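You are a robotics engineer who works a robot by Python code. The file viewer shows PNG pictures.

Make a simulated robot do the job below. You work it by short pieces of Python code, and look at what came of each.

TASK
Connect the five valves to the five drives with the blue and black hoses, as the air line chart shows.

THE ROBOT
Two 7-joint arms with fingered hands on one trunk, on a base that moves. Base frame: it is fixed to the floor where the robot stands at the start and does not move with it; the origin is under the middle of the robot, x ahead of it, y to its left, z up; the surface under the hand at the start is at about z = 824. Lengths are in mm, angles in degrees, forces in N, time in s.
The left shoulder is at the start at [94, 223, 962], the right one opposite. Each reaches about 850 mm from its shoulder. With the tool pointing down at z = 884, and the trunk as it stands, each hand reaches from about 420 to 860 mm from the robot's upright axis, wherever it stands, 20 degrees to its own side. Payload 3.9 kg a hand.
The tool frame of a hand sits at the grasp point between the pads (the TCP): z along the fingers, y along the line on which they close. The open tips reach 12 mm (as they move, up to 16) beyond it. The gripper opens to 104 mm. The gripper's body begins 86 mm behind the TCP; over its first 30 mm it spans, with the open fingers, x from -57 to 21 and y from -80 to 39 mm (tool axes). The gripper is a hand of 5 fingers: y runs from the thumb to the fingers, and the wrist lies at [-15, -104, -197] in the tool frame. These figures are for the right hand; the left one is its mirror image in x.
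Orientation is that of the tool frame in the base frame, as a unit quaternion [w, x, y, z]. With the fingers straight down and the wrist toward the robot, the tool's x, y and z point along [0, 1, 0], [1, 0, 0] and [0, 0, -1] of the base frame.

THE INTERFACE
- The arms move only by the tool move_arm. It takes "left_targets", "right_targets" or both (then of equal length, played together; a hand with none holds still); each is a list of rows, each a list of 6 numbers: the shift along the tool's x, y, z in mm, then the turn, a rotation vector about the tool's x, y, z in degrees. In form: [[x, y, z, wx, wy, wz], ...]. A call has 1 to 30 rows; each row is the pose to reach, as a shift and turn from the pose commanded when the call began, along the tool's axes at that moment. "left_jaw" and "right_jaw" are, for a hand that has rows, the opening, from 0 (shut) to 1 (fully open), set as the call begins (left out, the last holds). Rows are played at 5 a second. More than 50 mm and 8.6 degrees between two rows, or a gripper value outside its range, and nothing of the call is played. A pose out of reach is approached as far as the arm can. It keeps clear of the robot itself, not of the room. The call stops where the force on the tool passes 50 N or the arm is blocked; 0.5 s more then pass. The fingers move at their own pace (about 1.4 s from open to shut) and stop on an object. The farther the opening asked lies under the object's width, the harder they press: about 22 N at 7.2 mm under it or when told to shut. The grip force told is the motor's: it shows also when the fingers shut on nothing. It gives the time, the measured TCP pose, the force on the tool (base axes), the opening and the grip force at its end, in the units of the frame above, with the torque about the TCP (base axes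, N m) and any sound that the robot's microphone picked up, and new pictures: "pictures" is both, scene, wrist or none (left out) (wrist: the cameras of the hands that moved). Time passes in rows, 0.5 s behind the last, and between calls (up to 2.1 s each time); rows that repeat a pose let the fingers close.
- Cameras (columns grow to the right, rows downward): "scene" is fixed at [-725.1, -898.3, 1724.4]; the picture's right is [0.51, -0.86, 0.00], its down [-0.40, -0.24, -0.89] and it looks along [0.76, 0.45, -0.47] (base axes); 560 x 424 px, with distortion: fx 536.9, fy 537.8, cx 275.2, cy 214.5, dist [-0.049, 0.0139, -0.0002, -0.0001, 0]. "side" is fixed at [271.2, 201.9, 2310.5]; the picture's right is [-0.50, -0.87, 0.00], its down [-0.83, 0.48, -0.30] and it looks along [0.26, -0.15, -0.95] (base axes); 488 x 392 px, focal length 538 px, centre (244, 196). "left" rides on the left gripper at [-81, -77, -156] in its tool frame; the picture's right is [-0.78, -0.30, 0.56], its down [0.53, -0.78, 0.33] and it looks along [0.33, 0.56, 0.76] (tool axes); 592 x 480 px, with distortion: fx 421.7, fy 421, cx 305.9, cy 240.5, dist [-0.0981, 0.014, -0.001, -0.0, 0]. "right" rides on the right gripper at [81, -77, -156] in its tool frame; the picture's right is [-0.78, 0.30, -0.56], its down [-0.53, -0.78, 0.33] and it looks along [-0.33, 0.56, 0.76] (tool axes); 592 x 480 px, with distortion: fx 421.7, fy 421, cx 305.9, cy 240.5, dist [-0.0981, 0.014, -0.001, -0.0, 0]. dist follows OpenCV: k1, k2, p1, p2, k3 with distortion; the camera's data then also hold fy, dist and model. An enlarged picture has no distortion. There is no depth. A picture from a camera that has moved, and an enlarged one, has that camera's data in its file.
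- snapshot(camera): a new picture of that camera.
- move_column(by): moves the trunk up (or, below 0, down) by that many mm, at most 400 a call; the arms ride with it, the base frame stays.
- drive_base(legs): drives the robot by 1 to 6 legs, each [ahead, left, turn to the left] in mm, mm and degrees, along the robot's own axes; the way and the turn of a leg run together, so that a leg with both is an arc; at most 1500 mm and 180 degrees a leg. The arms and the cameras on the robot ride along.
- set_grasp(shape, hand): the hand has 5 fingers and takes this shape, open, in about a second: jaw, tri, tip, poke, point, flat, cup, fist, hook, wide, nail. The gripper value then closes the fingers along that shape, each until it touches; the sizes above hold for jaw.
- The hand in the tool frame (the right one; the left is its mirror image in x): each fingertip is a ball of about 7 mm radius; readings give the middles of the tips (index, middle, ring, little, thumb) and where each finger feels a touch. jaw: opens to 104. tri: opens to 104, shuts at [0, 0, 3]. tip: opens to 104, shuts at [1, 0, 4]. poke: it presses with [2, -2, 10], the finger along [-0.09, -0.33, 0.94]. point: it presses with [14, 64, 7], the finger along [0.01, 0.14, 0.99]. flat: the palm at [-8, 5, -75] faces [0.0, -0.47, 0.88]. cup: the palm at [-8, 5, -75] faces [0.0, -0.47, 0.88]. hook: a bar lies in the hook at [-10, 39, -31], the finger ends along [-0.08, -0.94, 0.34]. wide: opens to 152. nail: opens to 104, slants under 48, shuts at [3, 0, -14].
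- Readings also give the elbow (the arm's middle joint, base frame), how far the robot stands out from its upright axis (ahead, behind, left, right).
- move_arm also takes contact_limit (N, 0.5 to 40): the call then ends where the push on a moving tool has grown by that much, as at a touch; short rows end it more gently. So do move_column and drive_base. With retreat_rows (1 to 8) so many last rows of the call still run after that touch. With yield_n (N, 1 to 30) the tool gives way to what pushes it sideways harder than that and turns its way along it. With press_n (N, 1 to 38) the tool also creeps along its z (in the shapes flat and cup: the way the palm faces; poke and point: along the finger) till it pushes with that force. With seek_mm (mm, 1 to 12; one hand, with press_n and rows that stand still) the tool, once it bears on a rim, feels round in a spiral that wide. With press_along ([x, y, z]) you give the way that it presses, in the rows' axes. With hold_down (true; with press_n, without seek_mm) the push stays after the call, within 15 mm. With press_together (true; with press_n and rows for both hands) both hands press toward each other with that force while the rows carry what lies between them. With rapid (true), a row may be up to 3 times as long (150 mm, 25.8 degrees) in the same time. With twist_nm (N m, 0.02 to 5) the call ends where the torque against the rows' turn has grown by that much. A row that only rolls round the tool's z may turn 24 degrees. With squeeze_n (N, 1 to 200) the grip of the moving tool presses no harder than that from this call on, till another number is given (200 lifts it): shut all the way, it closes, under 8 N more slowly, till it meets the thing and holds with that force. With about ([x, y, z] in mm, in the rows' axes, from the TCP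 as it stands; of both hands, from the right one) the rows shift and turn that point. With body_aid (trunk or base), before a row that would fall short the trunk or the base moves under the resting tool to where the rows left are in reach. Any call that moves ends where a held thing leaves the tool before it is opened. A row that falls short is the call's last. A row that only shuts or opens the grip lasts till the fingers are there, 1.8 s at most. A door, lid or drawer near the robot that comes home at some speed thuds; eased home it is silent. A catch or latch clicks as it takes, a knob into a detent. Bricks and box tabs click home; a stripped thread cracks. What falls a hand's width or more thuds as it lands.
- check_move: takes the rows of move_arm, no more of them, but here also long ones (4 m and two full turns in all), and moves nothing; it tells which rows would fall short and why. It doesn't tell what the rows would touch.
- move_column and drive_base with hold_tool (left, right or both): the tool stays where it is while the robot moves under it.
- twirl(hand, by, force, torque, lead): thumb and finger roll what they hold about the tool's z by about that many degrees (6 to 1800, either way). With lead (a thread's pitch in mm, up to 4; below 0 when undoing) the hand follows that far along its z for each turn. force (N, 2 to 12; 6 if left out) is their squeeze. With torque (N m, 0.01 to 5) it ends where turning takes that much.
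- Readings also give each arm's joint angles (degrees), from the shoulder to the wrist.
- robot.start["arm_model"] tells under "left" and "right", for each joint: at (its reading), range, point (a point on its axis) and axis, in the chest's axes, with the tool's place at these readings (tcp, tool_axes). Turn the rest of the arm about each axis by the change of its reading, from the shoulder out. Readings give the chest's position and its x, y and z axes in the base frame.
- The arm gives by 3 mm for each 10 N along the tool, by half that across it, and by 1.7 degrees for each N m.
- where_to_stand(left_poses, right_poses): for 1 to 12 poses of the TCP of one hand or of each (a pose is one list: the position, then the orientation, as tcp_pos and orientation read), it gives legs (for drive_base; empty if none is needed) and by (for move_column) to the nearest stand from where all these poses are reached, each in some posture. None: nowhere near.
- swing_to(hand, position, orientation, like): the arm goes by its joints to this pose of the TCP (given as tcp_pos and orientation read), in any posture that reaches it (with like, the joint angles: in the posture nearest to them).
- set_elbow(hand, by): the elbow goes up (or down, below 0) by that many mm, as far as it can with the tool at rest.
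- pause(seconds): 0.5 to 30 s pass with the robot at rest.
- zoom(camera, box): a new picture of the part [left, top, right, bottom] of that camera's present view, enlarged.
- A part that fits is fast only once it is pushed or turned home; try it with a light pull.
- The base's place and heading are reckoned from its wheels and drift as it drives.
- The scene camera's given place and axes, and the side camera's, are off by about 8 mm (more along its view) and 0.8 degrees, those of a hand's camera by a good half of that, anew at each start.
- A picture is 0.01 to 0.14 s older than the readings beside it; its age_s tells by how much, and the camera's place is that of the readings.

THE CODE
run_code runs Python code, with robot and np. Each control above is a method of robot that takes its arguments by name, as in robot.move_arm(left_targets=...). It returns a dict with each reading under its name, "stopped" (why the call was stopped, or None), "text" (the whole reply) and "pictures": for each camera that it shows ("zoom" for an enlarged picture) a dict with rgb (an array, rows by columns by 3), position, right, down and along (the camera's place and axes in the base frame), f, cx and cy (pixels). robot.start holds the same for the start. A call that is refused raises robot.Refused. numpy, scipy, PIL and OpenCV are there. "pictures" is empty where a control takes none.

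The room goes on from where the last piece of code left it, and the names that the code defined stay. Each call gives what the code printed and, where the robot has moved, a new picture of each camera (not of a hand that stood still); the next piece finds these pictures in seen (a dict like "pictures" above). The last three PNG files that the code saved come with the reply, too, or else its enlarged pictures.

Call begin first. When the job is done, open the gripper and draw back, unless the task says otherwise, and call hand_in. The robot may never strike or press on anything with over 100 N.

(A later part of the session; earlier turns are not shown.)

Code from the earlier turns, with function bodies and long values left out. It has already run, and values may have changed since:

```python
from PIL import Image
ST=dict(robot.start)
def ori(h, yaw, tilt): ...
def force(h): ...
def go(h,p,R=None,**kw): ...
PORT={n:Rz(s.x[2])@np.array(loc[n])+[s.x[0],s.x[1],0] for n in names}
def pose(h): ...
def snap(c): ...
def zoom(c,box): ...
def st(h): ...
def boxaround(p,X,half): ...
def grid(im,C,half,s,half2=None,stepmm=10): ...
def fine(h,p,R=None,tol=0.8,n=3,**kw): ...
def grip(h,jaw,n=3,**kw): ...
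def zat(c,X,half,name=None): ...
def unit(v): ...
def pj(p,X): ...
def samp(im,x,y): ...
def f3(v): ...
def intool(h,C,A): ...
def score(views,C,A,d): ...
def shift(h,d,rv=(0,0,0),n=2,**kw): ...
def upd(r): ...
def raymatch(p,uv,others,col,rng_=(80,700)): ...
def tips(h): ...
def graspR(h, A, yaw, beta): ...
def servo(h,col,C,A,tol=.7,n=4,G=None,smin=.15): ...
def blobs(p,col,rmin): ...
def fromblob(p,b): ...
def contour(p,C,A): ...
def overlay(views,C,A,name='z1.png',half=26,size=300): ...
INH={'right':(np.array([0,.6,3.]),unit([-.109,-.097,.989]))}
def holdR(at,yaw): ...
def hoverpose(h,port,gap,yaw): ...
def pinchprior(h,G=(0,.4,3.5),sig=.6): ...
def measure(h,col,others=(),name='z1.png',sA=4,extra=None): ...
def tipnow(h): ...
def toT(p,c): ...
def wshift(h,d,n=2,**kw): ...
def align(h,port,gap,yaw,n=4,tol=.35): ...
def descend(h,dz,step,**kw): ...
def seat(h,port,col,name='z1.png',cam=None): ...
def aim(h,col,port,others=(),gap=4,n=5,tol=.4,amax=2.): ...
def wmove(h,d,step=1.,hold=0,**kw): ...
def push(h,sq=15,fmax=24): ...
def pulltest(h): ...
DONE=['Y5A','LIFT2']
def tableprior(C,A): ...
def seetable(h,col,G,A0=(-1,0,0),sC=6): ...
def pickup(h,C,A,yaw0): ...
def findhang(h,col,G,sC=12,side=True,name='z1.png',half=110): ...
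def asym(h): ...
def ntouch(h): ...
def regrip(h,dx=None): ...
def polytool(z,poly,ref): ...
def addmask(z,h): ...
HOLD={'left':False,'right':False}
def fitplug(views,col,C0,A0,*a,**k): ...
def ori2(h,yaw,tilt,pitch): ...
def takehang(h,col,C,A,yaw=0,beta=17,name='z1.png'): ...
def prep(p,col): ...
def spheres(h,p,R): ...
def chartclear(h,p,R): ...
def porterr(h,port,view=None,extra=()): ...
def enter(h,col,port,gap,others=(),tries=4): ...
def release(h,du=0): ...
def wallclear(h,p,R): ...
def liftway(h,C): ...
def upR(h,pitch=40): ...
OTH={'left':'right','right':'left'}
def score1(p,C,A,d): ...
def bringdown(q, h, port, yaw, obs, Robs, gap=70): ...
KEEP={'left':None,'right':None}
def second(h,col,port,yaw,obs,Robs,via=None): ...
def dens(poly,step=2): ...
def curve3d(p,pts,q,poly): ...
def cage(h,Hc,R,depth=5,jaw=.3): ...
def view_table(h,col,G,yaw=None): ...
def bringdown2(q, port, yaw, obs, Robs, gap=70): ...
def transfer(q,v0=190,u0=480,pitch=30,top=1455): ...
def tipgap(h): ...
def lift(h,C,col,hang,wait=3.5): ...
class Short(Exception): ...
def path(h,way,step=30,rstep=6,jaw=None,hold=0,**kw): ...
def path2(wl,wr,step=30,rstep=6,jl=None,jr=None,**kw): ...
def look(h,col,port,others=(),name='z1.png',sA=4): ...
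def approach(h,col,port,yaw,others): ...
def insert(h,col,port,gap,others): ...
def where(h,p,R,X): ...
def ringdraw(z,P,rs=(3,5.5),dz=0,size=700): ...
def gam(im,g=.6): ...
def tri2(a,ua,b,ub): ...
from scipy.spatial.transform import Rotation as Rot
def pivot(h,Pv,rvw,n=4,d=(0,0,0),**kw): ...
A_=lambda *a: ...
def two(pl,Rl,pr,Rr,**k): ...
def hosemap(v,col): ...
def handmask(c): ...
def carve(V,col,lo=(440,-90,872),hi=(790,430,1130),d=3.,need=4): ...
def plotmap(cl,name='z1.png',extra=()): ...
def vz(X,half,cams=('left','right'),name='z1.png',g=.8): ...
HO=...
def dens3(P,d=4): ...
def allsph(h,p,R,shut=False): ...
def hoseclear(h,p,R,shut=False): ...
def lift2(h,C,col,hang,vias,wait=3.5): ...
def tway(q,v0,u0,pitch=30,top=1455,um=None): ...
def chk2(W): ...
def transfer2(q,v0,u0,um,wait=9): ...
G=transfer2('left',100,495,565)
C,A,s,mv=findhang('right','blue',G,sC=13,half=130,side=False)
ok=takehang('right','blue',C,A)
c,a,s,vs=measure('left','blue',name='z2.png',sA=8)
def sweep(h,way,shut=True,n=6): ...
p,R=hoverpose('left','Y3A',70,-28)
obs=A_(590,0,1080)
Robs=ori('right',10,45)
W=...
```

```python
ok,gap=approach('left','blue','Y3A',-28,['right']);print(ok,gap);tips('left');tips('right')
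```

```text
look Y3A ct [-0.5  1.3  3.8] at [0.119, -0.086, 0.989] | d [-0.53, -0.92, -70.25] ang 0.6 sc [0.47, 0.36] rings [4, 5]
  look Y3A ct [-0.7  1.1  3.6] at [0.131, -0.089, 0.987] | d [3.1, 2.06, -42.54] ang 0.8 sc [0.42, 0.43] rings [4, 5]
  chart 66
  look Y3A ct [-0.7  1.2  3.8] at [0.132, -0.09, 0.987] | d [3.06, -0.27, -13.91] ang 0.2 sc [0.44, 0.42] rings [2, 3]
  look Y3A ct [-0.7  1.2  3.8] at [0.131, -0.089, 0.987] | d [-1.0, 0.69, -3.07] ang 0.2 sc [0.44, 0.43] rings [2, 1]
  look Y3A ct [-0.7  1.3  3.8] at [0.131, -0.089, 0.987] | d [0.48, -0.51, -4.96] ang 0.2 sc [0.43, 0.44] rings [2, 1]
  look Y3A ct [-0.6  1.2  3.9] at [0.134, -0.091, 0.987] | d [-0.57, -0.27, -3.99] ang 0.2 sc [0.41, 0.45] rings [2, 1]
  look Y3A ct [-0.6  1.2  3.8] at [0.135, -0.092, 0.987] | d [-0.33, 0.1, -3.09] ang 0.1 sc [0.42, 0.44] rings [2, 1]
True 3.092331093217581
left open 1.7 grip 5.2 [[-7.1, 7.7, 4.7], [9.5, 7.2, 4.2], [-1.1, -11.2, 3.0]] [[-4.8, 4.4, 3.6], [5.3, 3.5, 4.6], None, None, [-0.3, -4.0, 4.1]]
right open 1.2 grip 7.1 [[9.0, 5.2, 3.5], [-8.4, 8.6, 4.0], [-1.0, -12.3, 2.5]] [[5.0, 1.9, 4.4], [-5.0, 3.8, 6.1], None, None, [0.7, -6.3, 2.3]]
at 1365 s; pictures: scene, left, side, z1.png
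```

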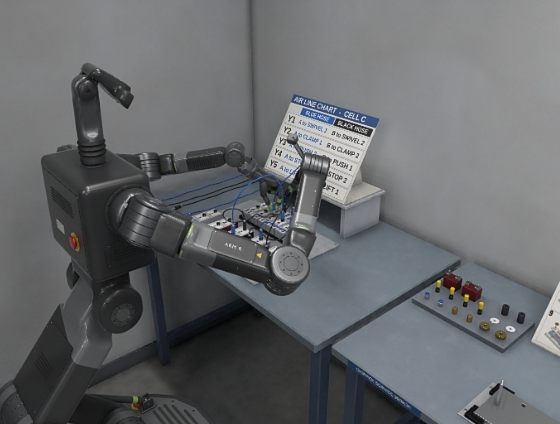

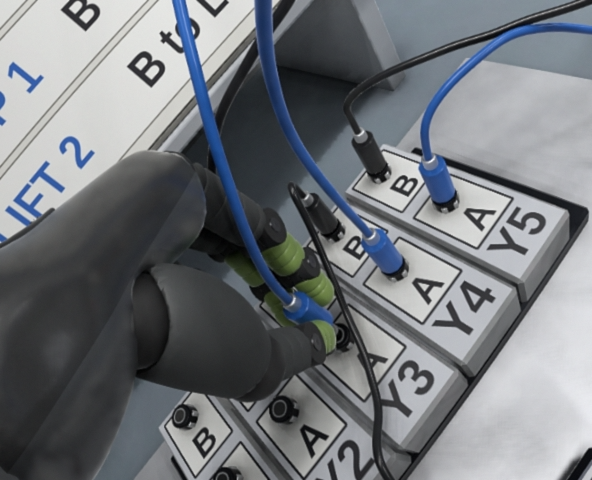

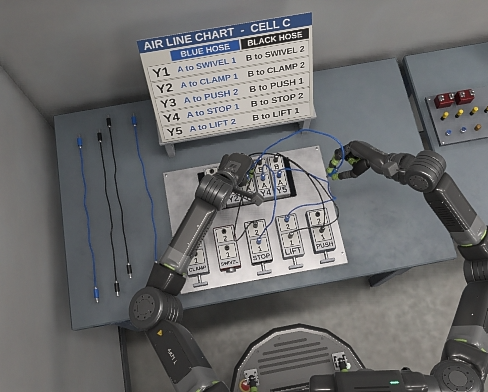

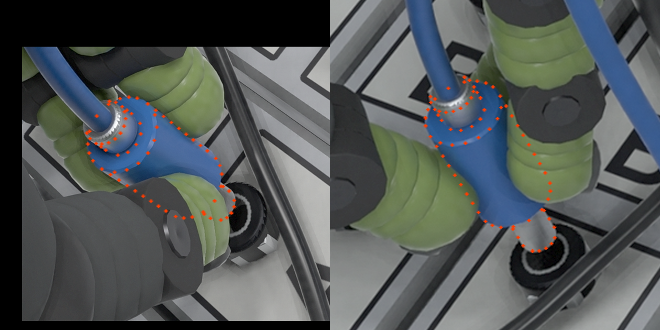

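```python
def enter(h,col,port,gap,others=(),tries=3):
    for k in range(tries):
        z0=pose(h)[0][2];r=wmove(h,[0,0,-(gap+5.5)],1,contact_limit=3.5);F=force(h)
        print('  enter: went',round(z0-pose(h)[0][2]-gap,1),'F',F,'stop' if r['stopped'] else '')
        d,a,s=look(h,col,port,others)
        if d[2]>2.9 and np.hypot(*d[:2])<1.6: return True
        if k==tries-1: break
        c=np.clip(d[:2]*1.0+.3*np.clip(F[:2],-1.5,1.5),-2,2)
        wmove(h,[0,0,3],3);wmove(h,[c[0],c[1],0],2,hold=1);gap=2
    return False
ok=insert('left','blue','Y3A',gap,['right']);print(ok,DONE)
```

```text
enter: went 4.2 F [1.7 1.2 1.2] 
  look Y3A ct [-0.7  1.3  3.9] at [0.154, -0.071, 0.985] | d [0.03, -0.33, 3.92] ang 1.6 sc [0.49, 0.4] rings [2, 1]
   push 8 went 4.8 F [1.2 2.4 6.6] grip 14.1 1.9 [] 
   push 12 went 6.0 F [-0.1  2.7  9.1] grip 15.3 2.0 [] 
   push 15 went 6.6 F [-1.2  1.5 12.4] grip 15.0 2.3 [] 
   push 18 went 6.9 F [-1.9  1.2 15. ] grip 15.1 2.4 [] 
   push 21 went 12.5 F [-2.2  1.2 13. ] grip 14.8 2.4 ['heard: snap'] 
   pull -3.1 rose 0.3 []
True ['Y5A', 'LIFT2', 'Y5B', 'LIFT1', 'Y4B', 'STOP2', 'Y4A', 'STOP1', 'Y3B', 'PUSH1', 'Y3A']
at 1377 s; pictures: scene, left, side, z1.png
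```

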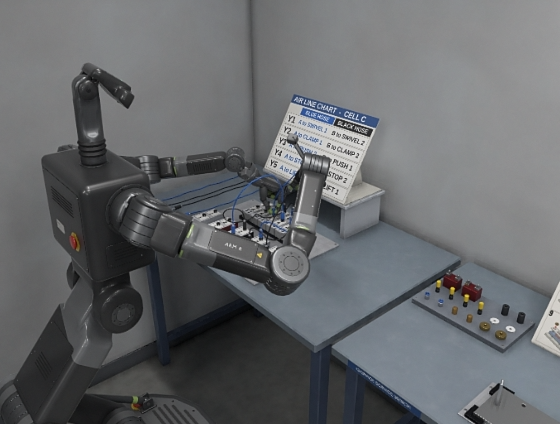

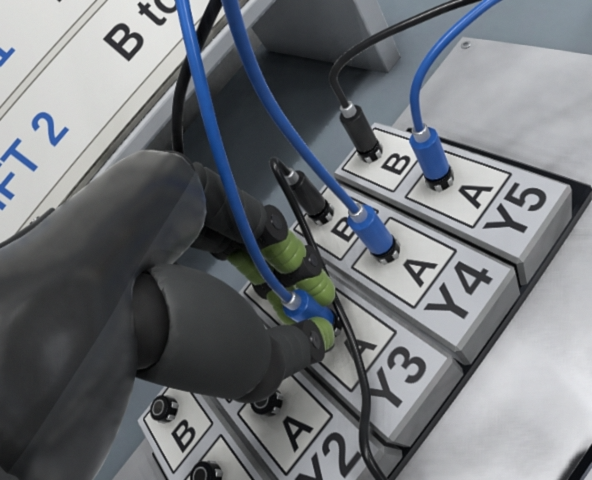

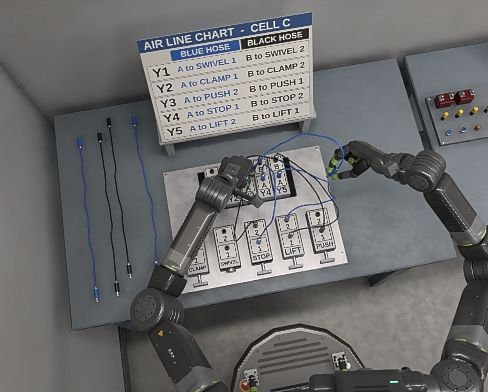

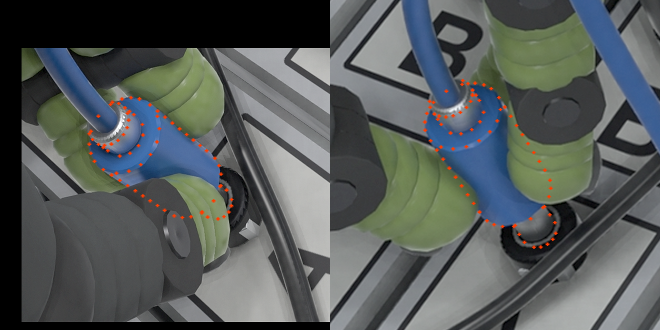

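```python
grip('left',.2,n=3);HOLD['left']=False;p,R=pose('left')
path('left',[(p+[2,22,10],R),(p+[-15,62,55],R)],step=8,contact_limit=6);st('left')
seat('left','Y3A','blue',name='z1.png')
go('left',[600,300,1040],ori('left',-30,25),step=15);tips('right')
c,a,s,vs=measure('right','blue',name='z2.png',sA=6);print(asym('right'))
for yaw in (20,30,40,50,60):
    for gap in (45,13,0,-12):
        p,R=hoverpose('right','PUSH2',gap,yaw);print('R',yaw,gap,p,hoseclear('right',p,R,True))
```

```text
left [657.1 263.4 946.4] F [-0.3 -0.5 -0.5] open 23.3 grip 0.1 q [68.3, 35.5, -58.6, 79.8, 68.3, -59.6, 10.2] elb [ 316.3  519.2 1076. ]
  seat Y3A gap -1.52 tilt [-0.027, -0.018, -0.999] score 0.65 rings 2
right open 1.2 grip 7.2 [[9.0, 5.2, 3.5], [-8.4, 8.6, 4.0], [-1.0, -12.3, 2.5]] [[4.9, 2.4, 3.9], [-5.2, 4.9, 6.2], None, None, [0.0, -5.6, 3.1]]
  in hand [-0.7  0.2  1.4] [-0.184, -0.143, 0.973] tip [-5.4 -3.5 26.2] [0.29]
-3.3999999999999995
R 20 45 [544.2  21.5 943. ] {'PUSH1': (-1, 17), 'LIFT2': (-8, 11), 'LIFT1': (14, 15)}
R 20 13 [544.2  21.5 911. ] {'PUSH1': (-4, 0), 'LIFT2': (-2, 13), 'LIFT1': (-2, 15)}
R 20 0 [544.2  21.5 898. ] {'PUSH1': (-2, 0), 'LIFT2': (4, 4), 'LIFT1': (-5, 16)}
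R 20 -12 [544.2  21.5 886. ] {'PUSH1': (5, 0), 'LIFT2': (4, 23), 'LIFT1': (-11, 2)}
R 30 45 [544.1  21.4 943. ] {'PUSH1': (-5, 17), 'LIFT2': (-7, 11), 'LIFT1': (13, 15)}
R 30 13 [544.1  21.4 911. ] {'PUSH1': (-8, 0), 'LIFT2': (-2, 13), 'LIFT1': (-2, 15)}
R 30 0 [544.1  21.4 898. ] {'PUSH1': (-5, 0), 'LIFT2': (2, 4), 'LIFT1': (-4, 16)}
R 30 -12 [544.1  21.4 886. ] {'PUSH1': (4, 0), 'LIFT2': (3, 23), 'LIFT1': (-6, 2)}
R 40 45 [544.1  21.3 943. ] {'PUSH1': (-6, 17), 'LIFT2': (-7, 11), 'LIFT1': (13, 15)}
R 40 13 [544.1  21.3 911. ] {'PUSH1': (-11, 0), 'LIFT2': (-2, 13), 'LIFT1': (-2, 15)}
R 40 0 [544.1  21.3 898. ] {'PUSH1': (-7, 0), 'LIFT2': (-1, 4), 'LIFT1': (-5, 16)}
R 40 -12 [544.1  21.3 886. ] {'PUSH1': (2, 0), 'LIFT2': (2, 4), 'LIFT1': (-6, 3)}
R 50 45 [544.1  21.2 943. ] {'PUSH1': (-5, 17), 'LIFT2': (-7, 11), 'LIFT1': (13, 15)}
R 50 13 [544.1  21.2 911. ] {'PUSH1': (-13, 0), 'LIFT2': (-1, 13), 'LIFT1': (-4, 15)}
R 50 0 [544.1  21.2 898. ] {'PUSH1': (-9, 0), 'LIFT2': (-5, 4), 'LIFT1': (-3, 16)}
R 50 -12 [544.1  21.2 886. ] {'PUSH1': (2, 0), 'LIFT2': (0, 4), 'LIFT1': (-11, 3)}
R 60 45 [544.1  21.1 943. ] {'PUSH1': (-7, 18), 'LIFT2': (-7, 11), 'LIFT1': (12, 15)}
R 60 13 [544.1  21.1 911. ] {'PUSH1': (-13, 0), 'LIFT2': (0, 13), 'LIFT1': (-5, 15)}
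R 60 0 [544.1  21.1 898. ] {'PUSH1': (-9, 0), 'LIFT2': (-9, 4), 'LIFT1': (0, 16)}
R 60 -12 [544.1  21.1 886. ] {'PUSH1': (1, 0), 'LIFT2': (-1, 4), 'LIFT1': (-4, 3)}
at 1385 s; pictures: scene, left, side, z1.png, z2.png
```

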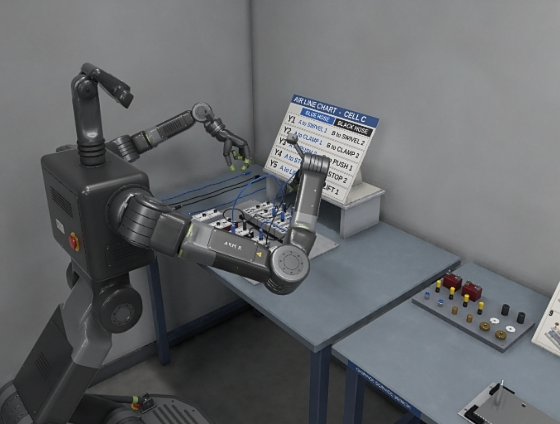

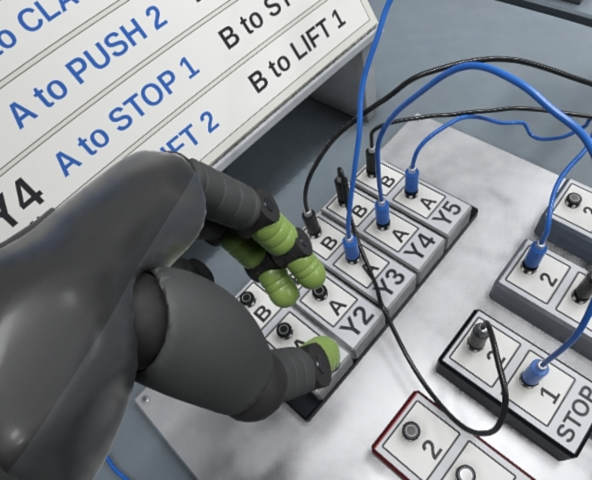

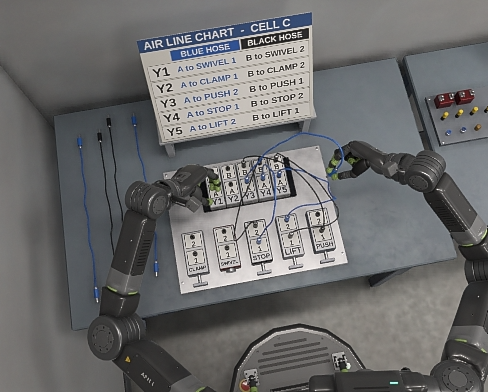

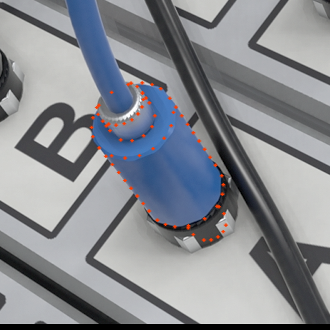

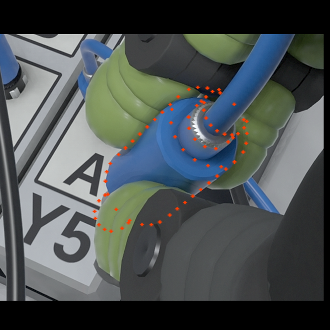

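```python
Rr=holdR(unit([-.25,-.05,.97]),28)
W={'left':[(A_(520,310,1030),ori('left',-40,32)),(A_(490,265,1000),ori('left',-40,32))],'right':[(A_(560,-25,1065),Rr),(A_(536,-12,1030),Rr)]}
print(sweep('left',W['left'],False),sweep('right',W['right']))
path2(W['left'],W['right'],step=15,rstep=4,jl=.3);tips('right')
KEEP['right']=None;print(look('right','blue','PUSH2',['left'],sA=8))
vs=vz([535,10,935],85,name='z2.png')
```

```text
{} {}
right open 1.2 grip 6.5 [[9.0, 5.2, 3.5], [-8.4, 8.6, 4.0], [-1.0, -12.3, 2.5]] [[5.8, 3.3, 3.9], [-4.8, 4.6, 4.7], None, None, [0.5, -6.5, 3.1]]
  look PUSH2 ct [-1.  -0.2  2.8] at [-0.223, -0.052, 0.973] | d [9.64, 34.83, -131.08] ang 1.6 sc [0.37, -1.3] rings [3, 1]
(array([   9.6,   34.8, -131.1]), array([-0.,  0., -1.]), 0.37)
at 1388 s; pictures: scene, right, left, side, z1.png, z2.png
```

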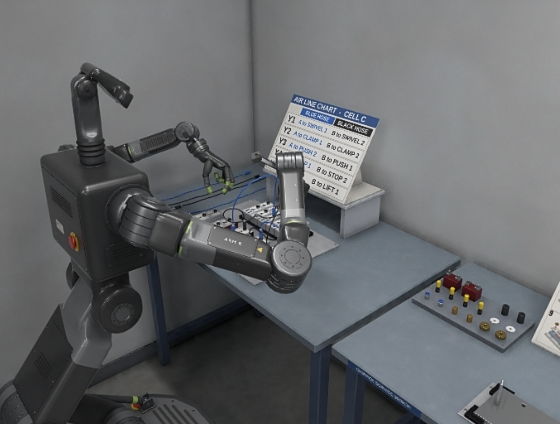

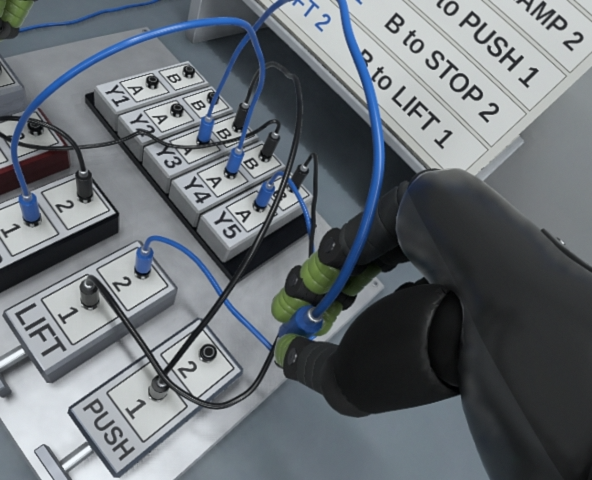

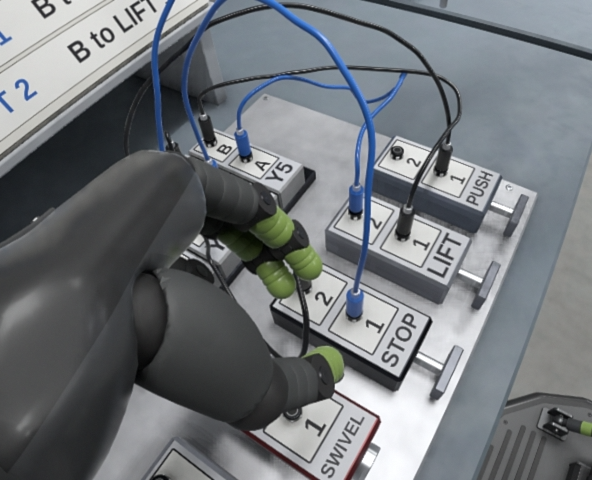

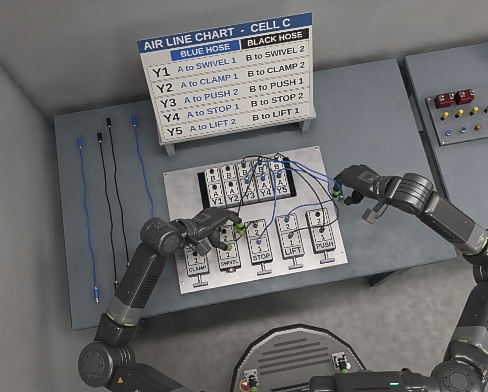

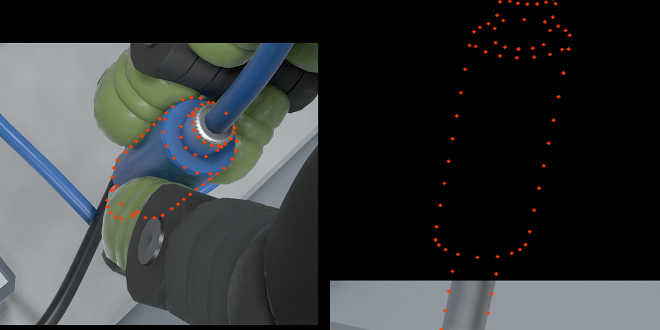

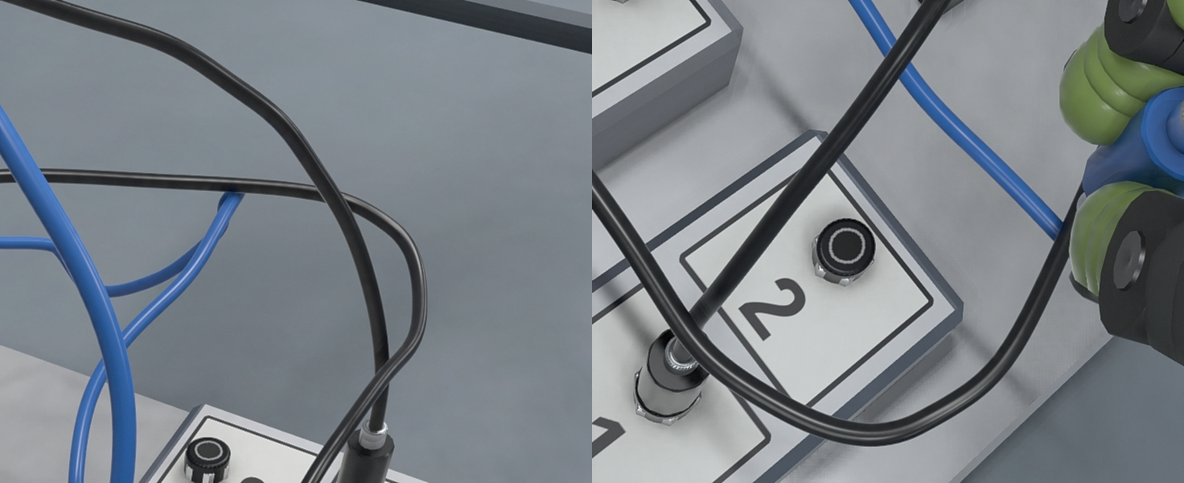

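```python
a,b=vs
off=np.array([592,0])
print('LIFT1');L1=curve3d(a,[(240,185),(330,194),(380,215),(412,250),(421,310),(405,355),(370,395),(335,445)],b,np.array([(1082,195),(1050,270),(1015,350),(975,395),(920,425),(865,435),(800,420),(745,385),(700,345),(650,270),(595,180)])-off)
print('PUSH1');P1=curve3d(a,[(150,38),(220,72),(280,118),(330,195),(365,280),(380,350),(375,420)],b,np.array([(937,0),(870,100),(800,190),(740,265),(700,315),(682,345)])-off)
print('LIFT2');L2=curve3d(a,[(235,198),(205,250),(170,290),(130,335),(92,390),(78,450)],b,np.array([(855,0),(885,45),(920,90),(970,140),(1020,190),(1060,235)])-off)
```

```text
LIFT1
(240, 185) [559. -12. 934.] 0.1
(330, 194) [536. -22. 933.] 0.1
(380, 215) [520. -20. 932.] 0.0
(412, 250) [507. -11. 931.] 0.1
(421, 310) [495.  16. 934.] 1.1
(405, 355) [496.  17. 921.] 3.3
(370, 395) [501.  19. 906.] 0.6
(335, 445) [504.  31. 896.] 0.0
PUSH1
(150, 38) [569.  35. 997.] 23.6
(220, 72) [552.  31. 991.] 5.7
(280, 118) [537.  28. 982.] 0.1
(330, 195) [522.  24. 964.] 0.0
(365, 280) [510.  22. 943.] 0.0
(380, 350) [501.  22. 923.] 0.2
(375, 420) [498.  22. 901.] 3.0
LIFT2
(235, 198) [546.  26. 957.] 2.0
(205, 250) [551.  28. 941.] 3.3
(170, 290) [558.  31. 928.] 1.7
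(130, 335) [571.  26. 905.] 0.0
(92, 390) [574.  43. 895.] 0.0
(78, 450) [579.  41. 868.] 6.5
at 1388 s; pictures: none, as the robot has not moved
```

```python
HO['LIFT1']=[(497,109,905),(497,90,930),(495,16,934),(507,-11,931),(520,-20,932),(536,-22,933),(559,-12,934),(630,20,935),(700,90,945),(720,106,912)]
HO['PUSH1']=[(497,21,905),(501,22,923),(510,22,943),(522,24,964),(537,28,982),(560,36,998),(590,50,1012),(620,70,1020),(660,110,1025),(700,170,1000),(715,190,955),(720,198,910)]
Rr=holdR(INH['right'][1],28)
way=[(A_(533,-8,1000),Rr),(A_(531,-2,972),Rr)]
print(sweep('right',way));path('right',way,step=8,contact_limit=3)
print(look('right','blue','PUSH2',['left'],sA=6))
vs=vz([535,10,935],85,name='z2.png')
```

```text
{'PUSH1': (7, 10), 'LIFT2': (21, 11)}
  look PUSH2 ct [-1.  -0.1  2.7] at [-0.226, -0.03, 0.974] | d [13.54, 22.58, -72.6] ang 1.5 sc [0.36, 0.27] rings [6, 1]
(array([ 13.5,  22.6, -72.6]), array([ 0.,  0., -1.]), 0.36)
at 1391 s; pictures: scene, right, side, z1.png, z2.png
```

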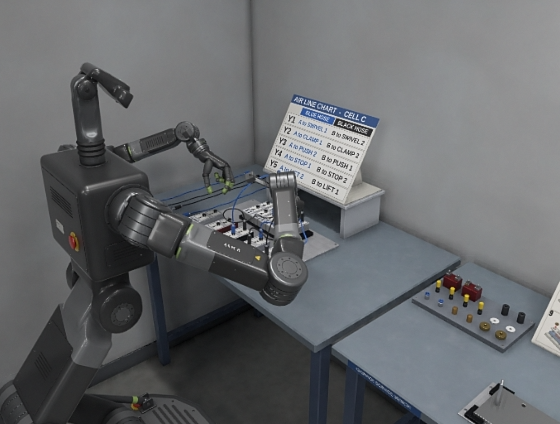

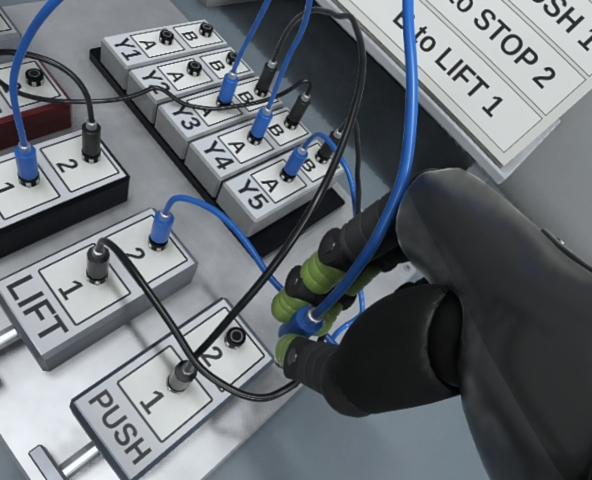

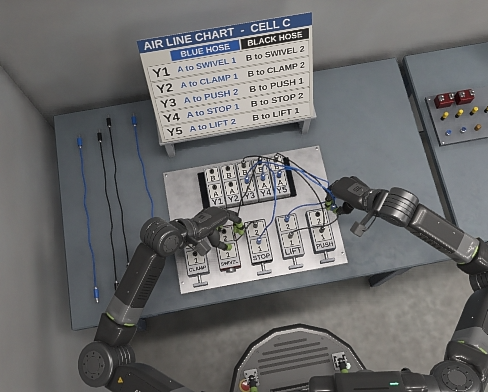

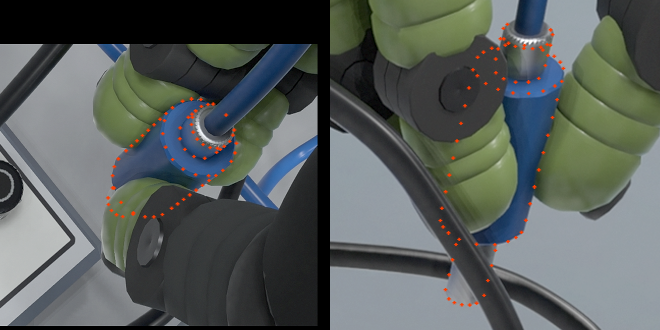

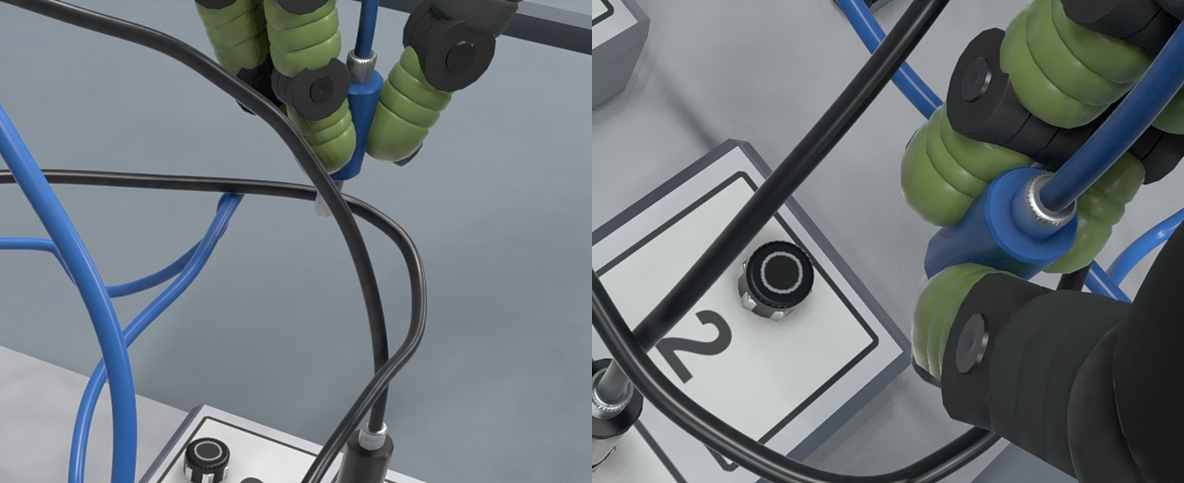

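```python
ph,Rr=hoverpose('right','PUSH2',14,28)
way=[(A_(530,4,948),Rr),(A_(532,9,926),Rr),(ph,Rr)]
print(sweep('right',way));r=path('right',way,step=6,contact_limit=3);st('right');tips('right')
print(look('right','blue','PUSH2',['left'],sA=6))
vs=vz([540,15,905],85,name='z2.png')
```

```text
{'PUSH1': (-3, 0), 'LIFT2': (-8, 14), 'LIFT1': (2, 15)}
right [543.2  20.4 913.3] F [ 0.4 -0.3 -1. ] open 1.1 grip 7.4 q [54.7, 40.1, -53.6, 103.9, 59.6, -64.9, 27.9] elb [ 279.3 -303.3 1028.1]
right open 1.1 grip 7.4 [[9.0, 5.2, 3.5], [-8.4, 8.6, 4.0], [-1.0, -12.3, 2.5]] [[4.7, 2.6, 4.5], [-5.3, 3.7, 5.1], None, None, [0.3, -6.9, 2.7]]
  look PUSH2 ct [-1.4  0.1  3.2] at [-0.239, -0.029, 0.971] | d [0.35, 1.41, -13.92] ang 0.7 sc [0.12, 0.32] rings [2, 1]
(array([  0.4,   1.4, -13.9]), array([ 0., -0., -1.]), 0.32)
at 1394 s; pictures: scene, right, side, z1.png, z2.png
```

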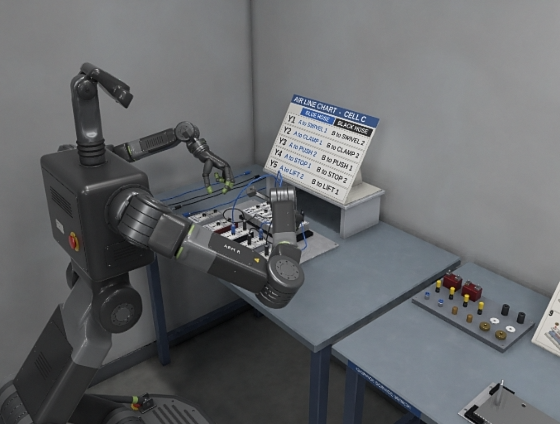

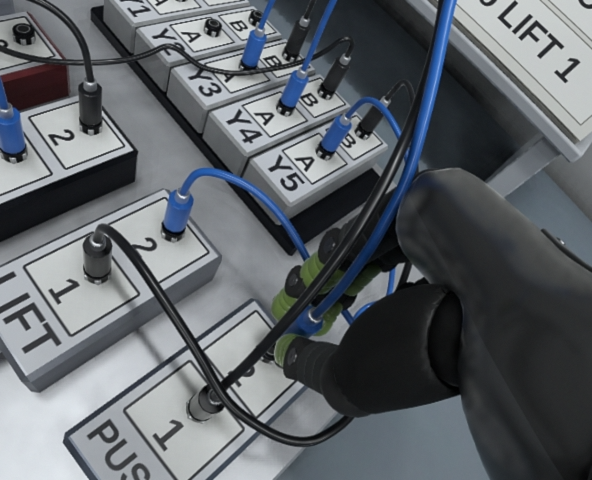

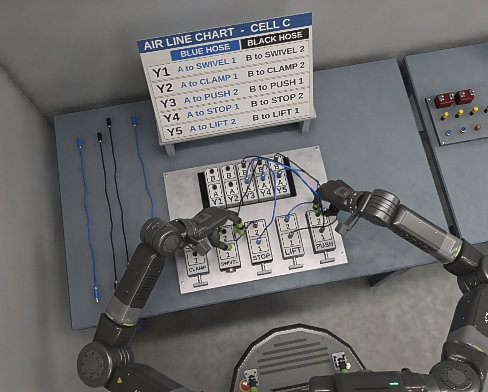

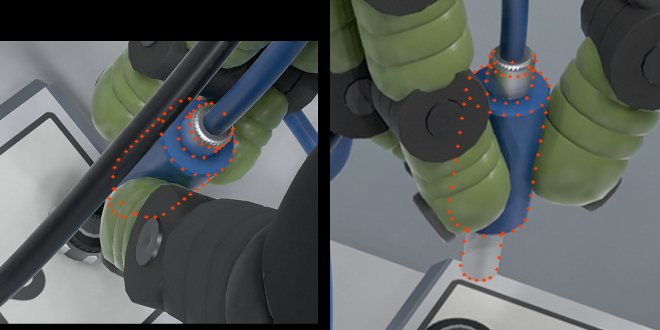

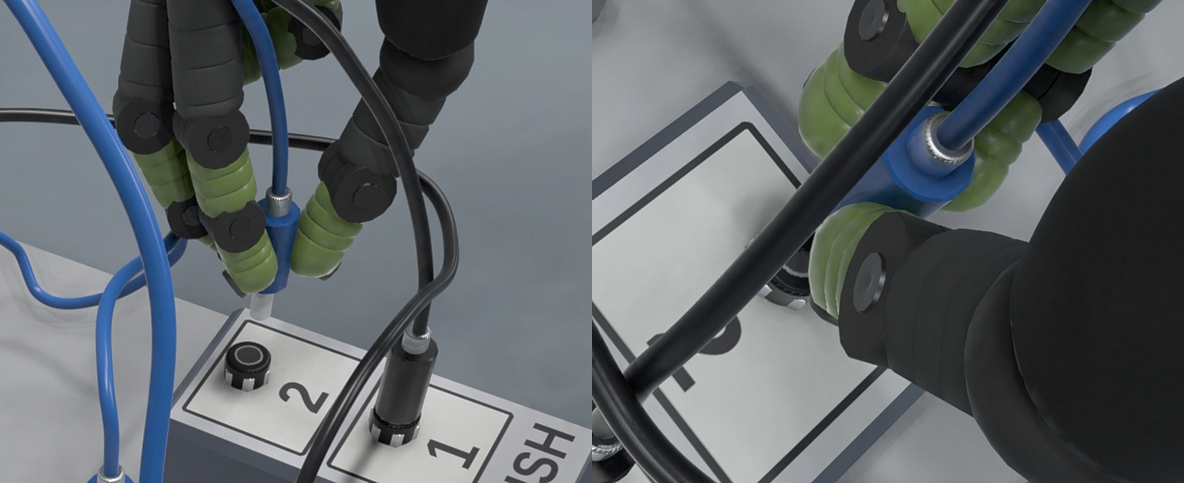

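```python
INH['right']=(A_(-1.1,0,2.9),unit([-.23,-.03,.973]));KEEP['right']=INH['right']
ok,gap=aim('right','blue','PUSH2',['left']);print(ok,gap);tips('right')
```

```text
look PUSH2 ct [-1.2  0.   2.9] at [-0.235, -0.028, 0.972] | d [0.54, 1.25, -14.17] ang 0.5 sc [0.12, 0.31] rings [2, 1]
  look PUSH2 ct [-1.3 -0.   3.1] at [-0.241, -0.03, 0.97] | d [-0.6, -0.21, -3.14] ang 0.7 sc [0.11, 0.35] rings [1, 0]
  look PUSH2 ct [-1.3 -0.1  3.2] at [-0.239, -0.029, 0.97] | d [-0.93, 0.38, -4.05] ang 0.7 sc [0.14, 0.34] rings [2, 0]
  look PUSH2 ct [-1.3 -0.1  3.3] at [-0.24, -0.029, 0.97] | d [0.32, -0.5, -3.88] ang 0.7 sc [0.11, 0.33] rings [2, 0]
  look PUSH2 ct [-1.4 -0.1  3.4] at [-0.241, -0.031, 0.97] | d [0.58, -0.41, -3.64] ang 0.7 sc [0.11, 0.34] rings [2, 0]
False 3.641926195040355
right open 1.1 grip 7.1 [[9.0, 5.2, 3.5], [-8.4, 8.6, 4.0], [-1.0, -12.3, 2.5]] [[4.6, 2.0, 4.4], [-5.0, 4.1, 5.0], None, None, [-0.4, -5.8, 2.9]]
at 1397 s; pictures: scene, right, side, z1.png
```

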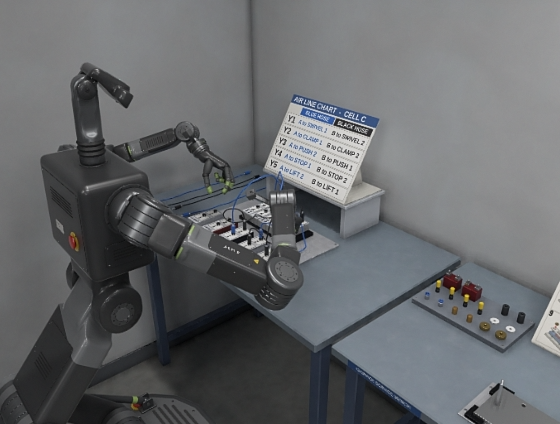

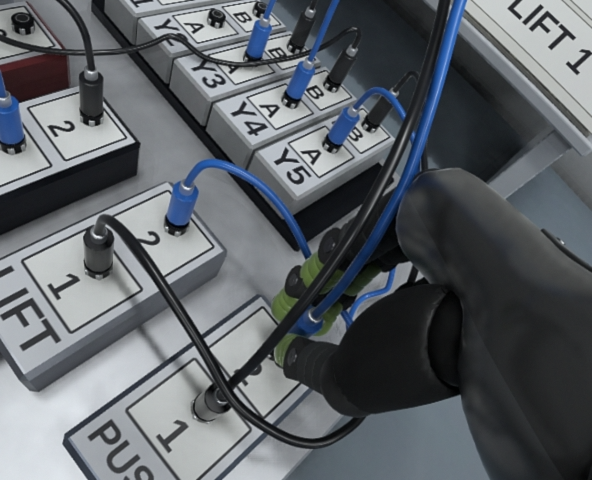

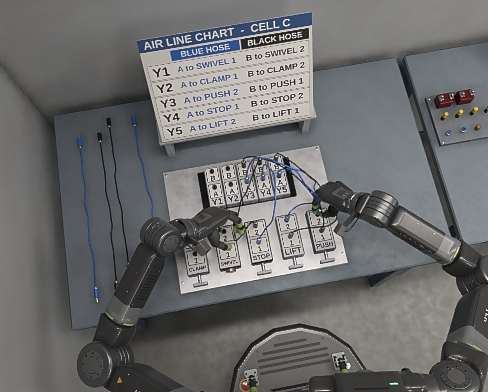

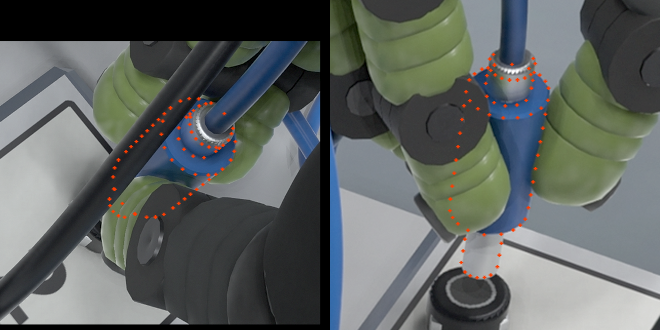

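```python
P_=PORT['PUSH2']
wmove('right',[1.0,0.9,0],1,hold=1);print(pose('right')[0])
a=zat('left',P_+[0,0,6],22)
z0=pose('right')[0][2];r=wmove('right',[0,0,-9],1,contact_limit=3.);print(pose('right')[0],z0-pose('right')[0][2],force('right'),bool(r['stopped']))
b=zat('left',P_+[0,0,6],22)
Image.fromarray(np.hstack([gam(a['rgb']),gam(b['rgb'])])).save('z1.png')
```

```text
[545.5  21.7 903.8]
[544.8  21.8 895.5] 8.299999999999955 [ 0.3 -1.2  1.1] False
at 1400 s; pictures: scene, right, side, z1.png
```

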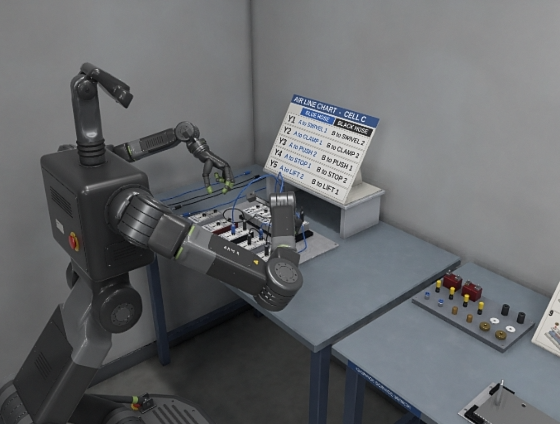

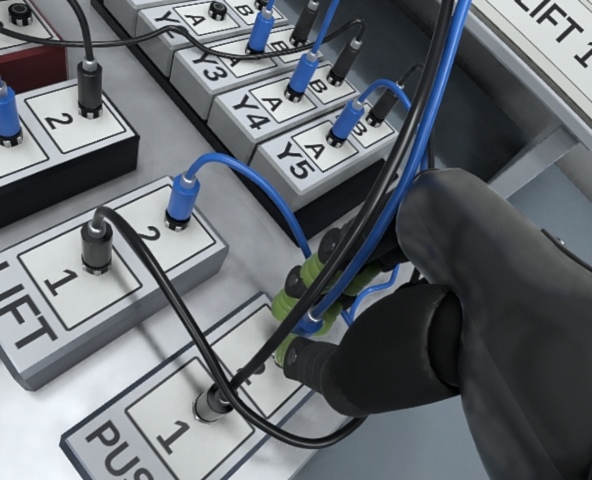

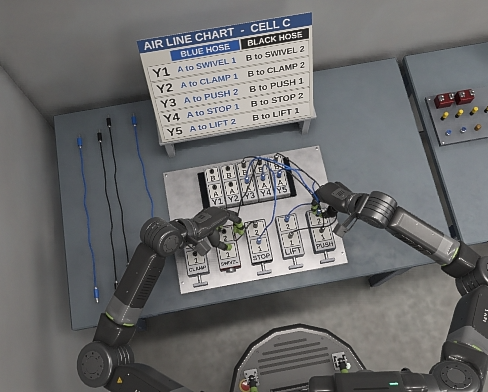

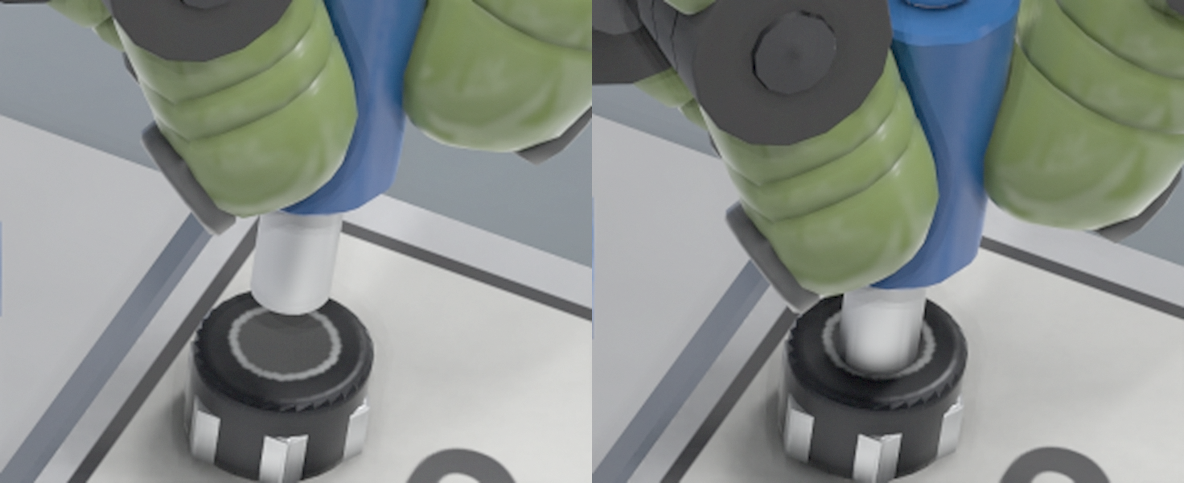

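```python
z0=pose('right')[0][2]
for i in range(4):
    r=wmove('right',[0,0,-2.5],1.25);print(pose('right')[0],round(z0-pose('right')[0][2],1),force('right'),r['heard'])
    if force('right')[2]>6: break
tips('right')
a=zat('left',P_+[0,0,12],28);Image.fromarray(gam(a['rgb'])).save('z1.png')
```

```text
[545.2  22.6 893.7] 1.8 [-0.8 -1.1  2.8] []
[546.4  22.4 892.4] 3.1 [ 0.1 -0.6  4.4] []
[544.6  22.6 889.9] 5.6 [-0.6 -1.   4.8] []
[545.5  22.3 889.2] 6.3 [-0.5 -2.2  7.3] []
right open 2.1 grip 6.5 [[10.0, 4.9, 4.5], [-9.1, 8.1, 3.7], [-0.2, -10.8, 2.6]] [[6.3, 2.3, 2.5], [-6.8, 4.0, 6.7], None, None, [0.3, -6.1, 3.4]]
at 1403 s; pictures: scene, right, side, z1.png
```

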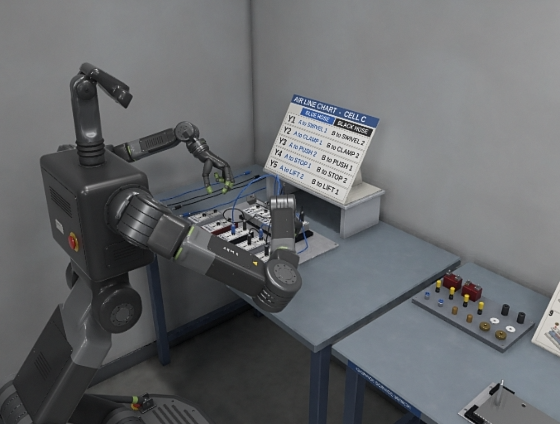

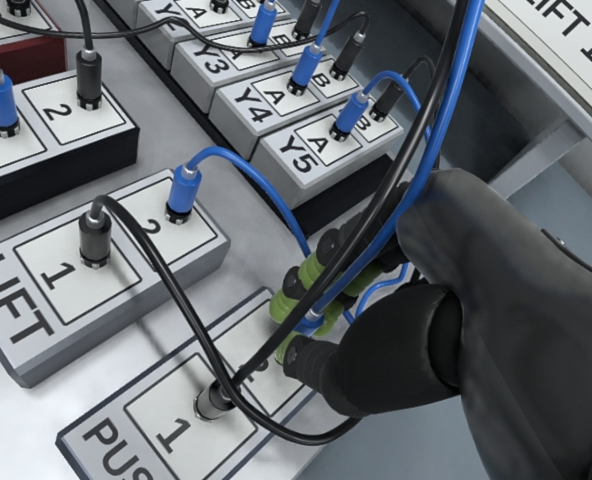

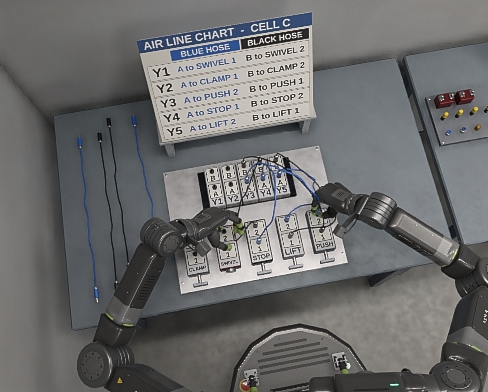

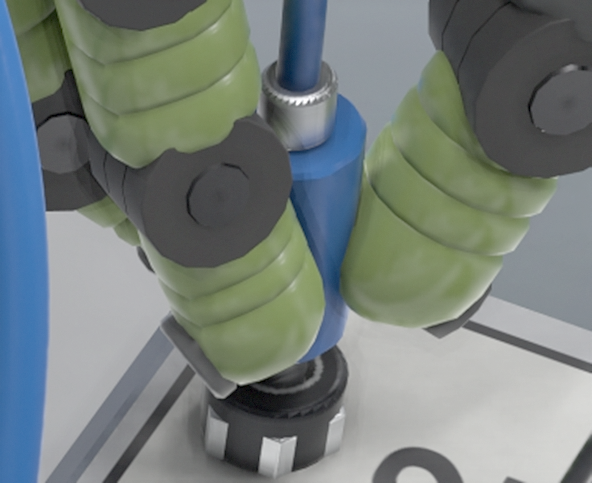

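```python
def push(h,sq=15,fmax=24,steps=(8,4,3,3,3,2,2,2,2)):
    grip(h,0,n=3,squeeze_n=sq);z0=pose(h)[0][2];tot=0;snapd=False
    for i,dz in enumerate(steps):
        F=force(h);lat=np.clip(F[:2]*.2,-.8,.8)*(np.hypot(*F[:2])>1.5)
        r=wmove(h,[lat[0],lat[1],-dz],1.5,contact_limit=18);tot+=dz
        print('   push',tot,'went',round(z0-pose(h)[0][2],1),'F',force(h),'grip',ST[h+'_grip_force'],ST[h+'_opening'],r['heard'],'stop' if r['stopped'] else '')
        if r['heard']: snapd=True
        if snapd or force(h)[2]>fmax or z0-pose(h)[0][2]>17:break
    return snapd
sn=push('right',steps=(3,3,3,3,2,2,2));KEEP['right']=None;tips('right')
if sn: DONE.append('PUSH2');print(pulltest('right'))
vs=vz([540,15,905],70,name='z2.png')
```

```text
push 3 went 2.0 F [-1.3 -3.9 11.4] grip 15.2 1.3 [] 
   push 6 went 2.4 F [-0.4 -2.5 13.6] grip 14.9 1.3 [] 
   push 9 went 8.1 F [-0.6 -1.9 11.6] grip 15.4 1.0 ['heard: snap'] 
right open 1.0 grip 15.4 [[9.7, 1.4, 4.0], [-9.1, 8.1, 3.7], [-0.4, -9.8, 2.9]] [[6.8, 3.1, -0.3], [-4.7, 5.0, 7.9], None, None, [-0.4, -5.3, 3.1]]
   pull -7.2 rose 0.9 []
True
at 1410 s; pictures: scene, right, side, z2.png
```

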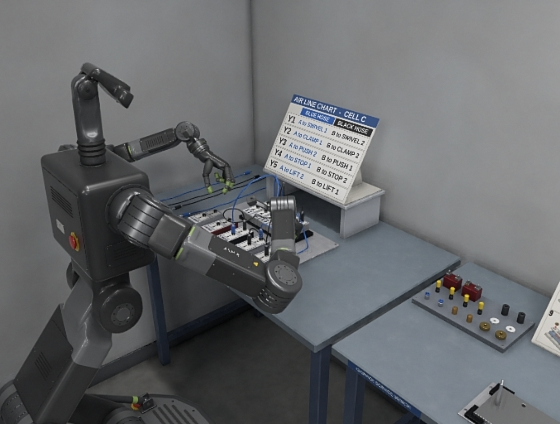

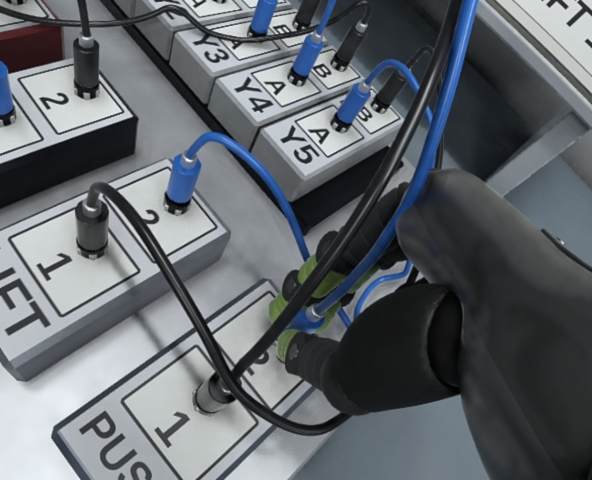

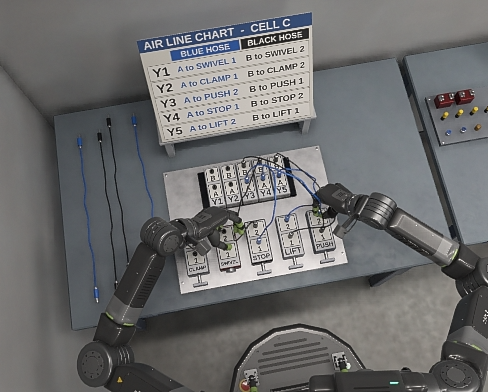

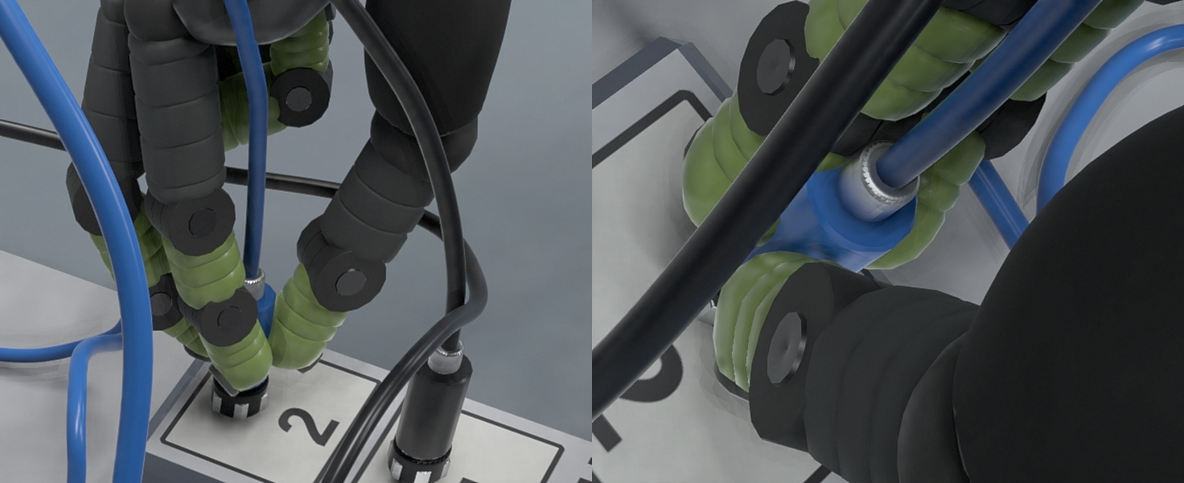

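```python
grip('right',.2,n=3);HOLD['right']=False;p,R=pose('right')
r=path('right',[(p+[1,-4,14],R),(p+[3,-14,40],R),(p+[5,-20,75],R),(p+[10,-60,110],R)],step=7,contact_limit=4);st('right')
seat('right','PUSH2','blue',name='z1.png')
Image.fromarray(snap('left')['rgb']).save('z2.png')
```

```text
right [555.7 -41.4 995. ] F [-0.4 -0.6 -1.2] open 20.1 grip 0.0 q [61.4, 46.0, -46.6, 102.7, 72.1, -72.7, 21.4] elb [ 272.3 -331.1 1067. ]
  seat PUSH2 gap -0.15 tilt [-0.04, 0.003, -0.999] score 0.5 rings 1
at 1418 s; pictures: scene, right, side, z1.png, z2.png
```

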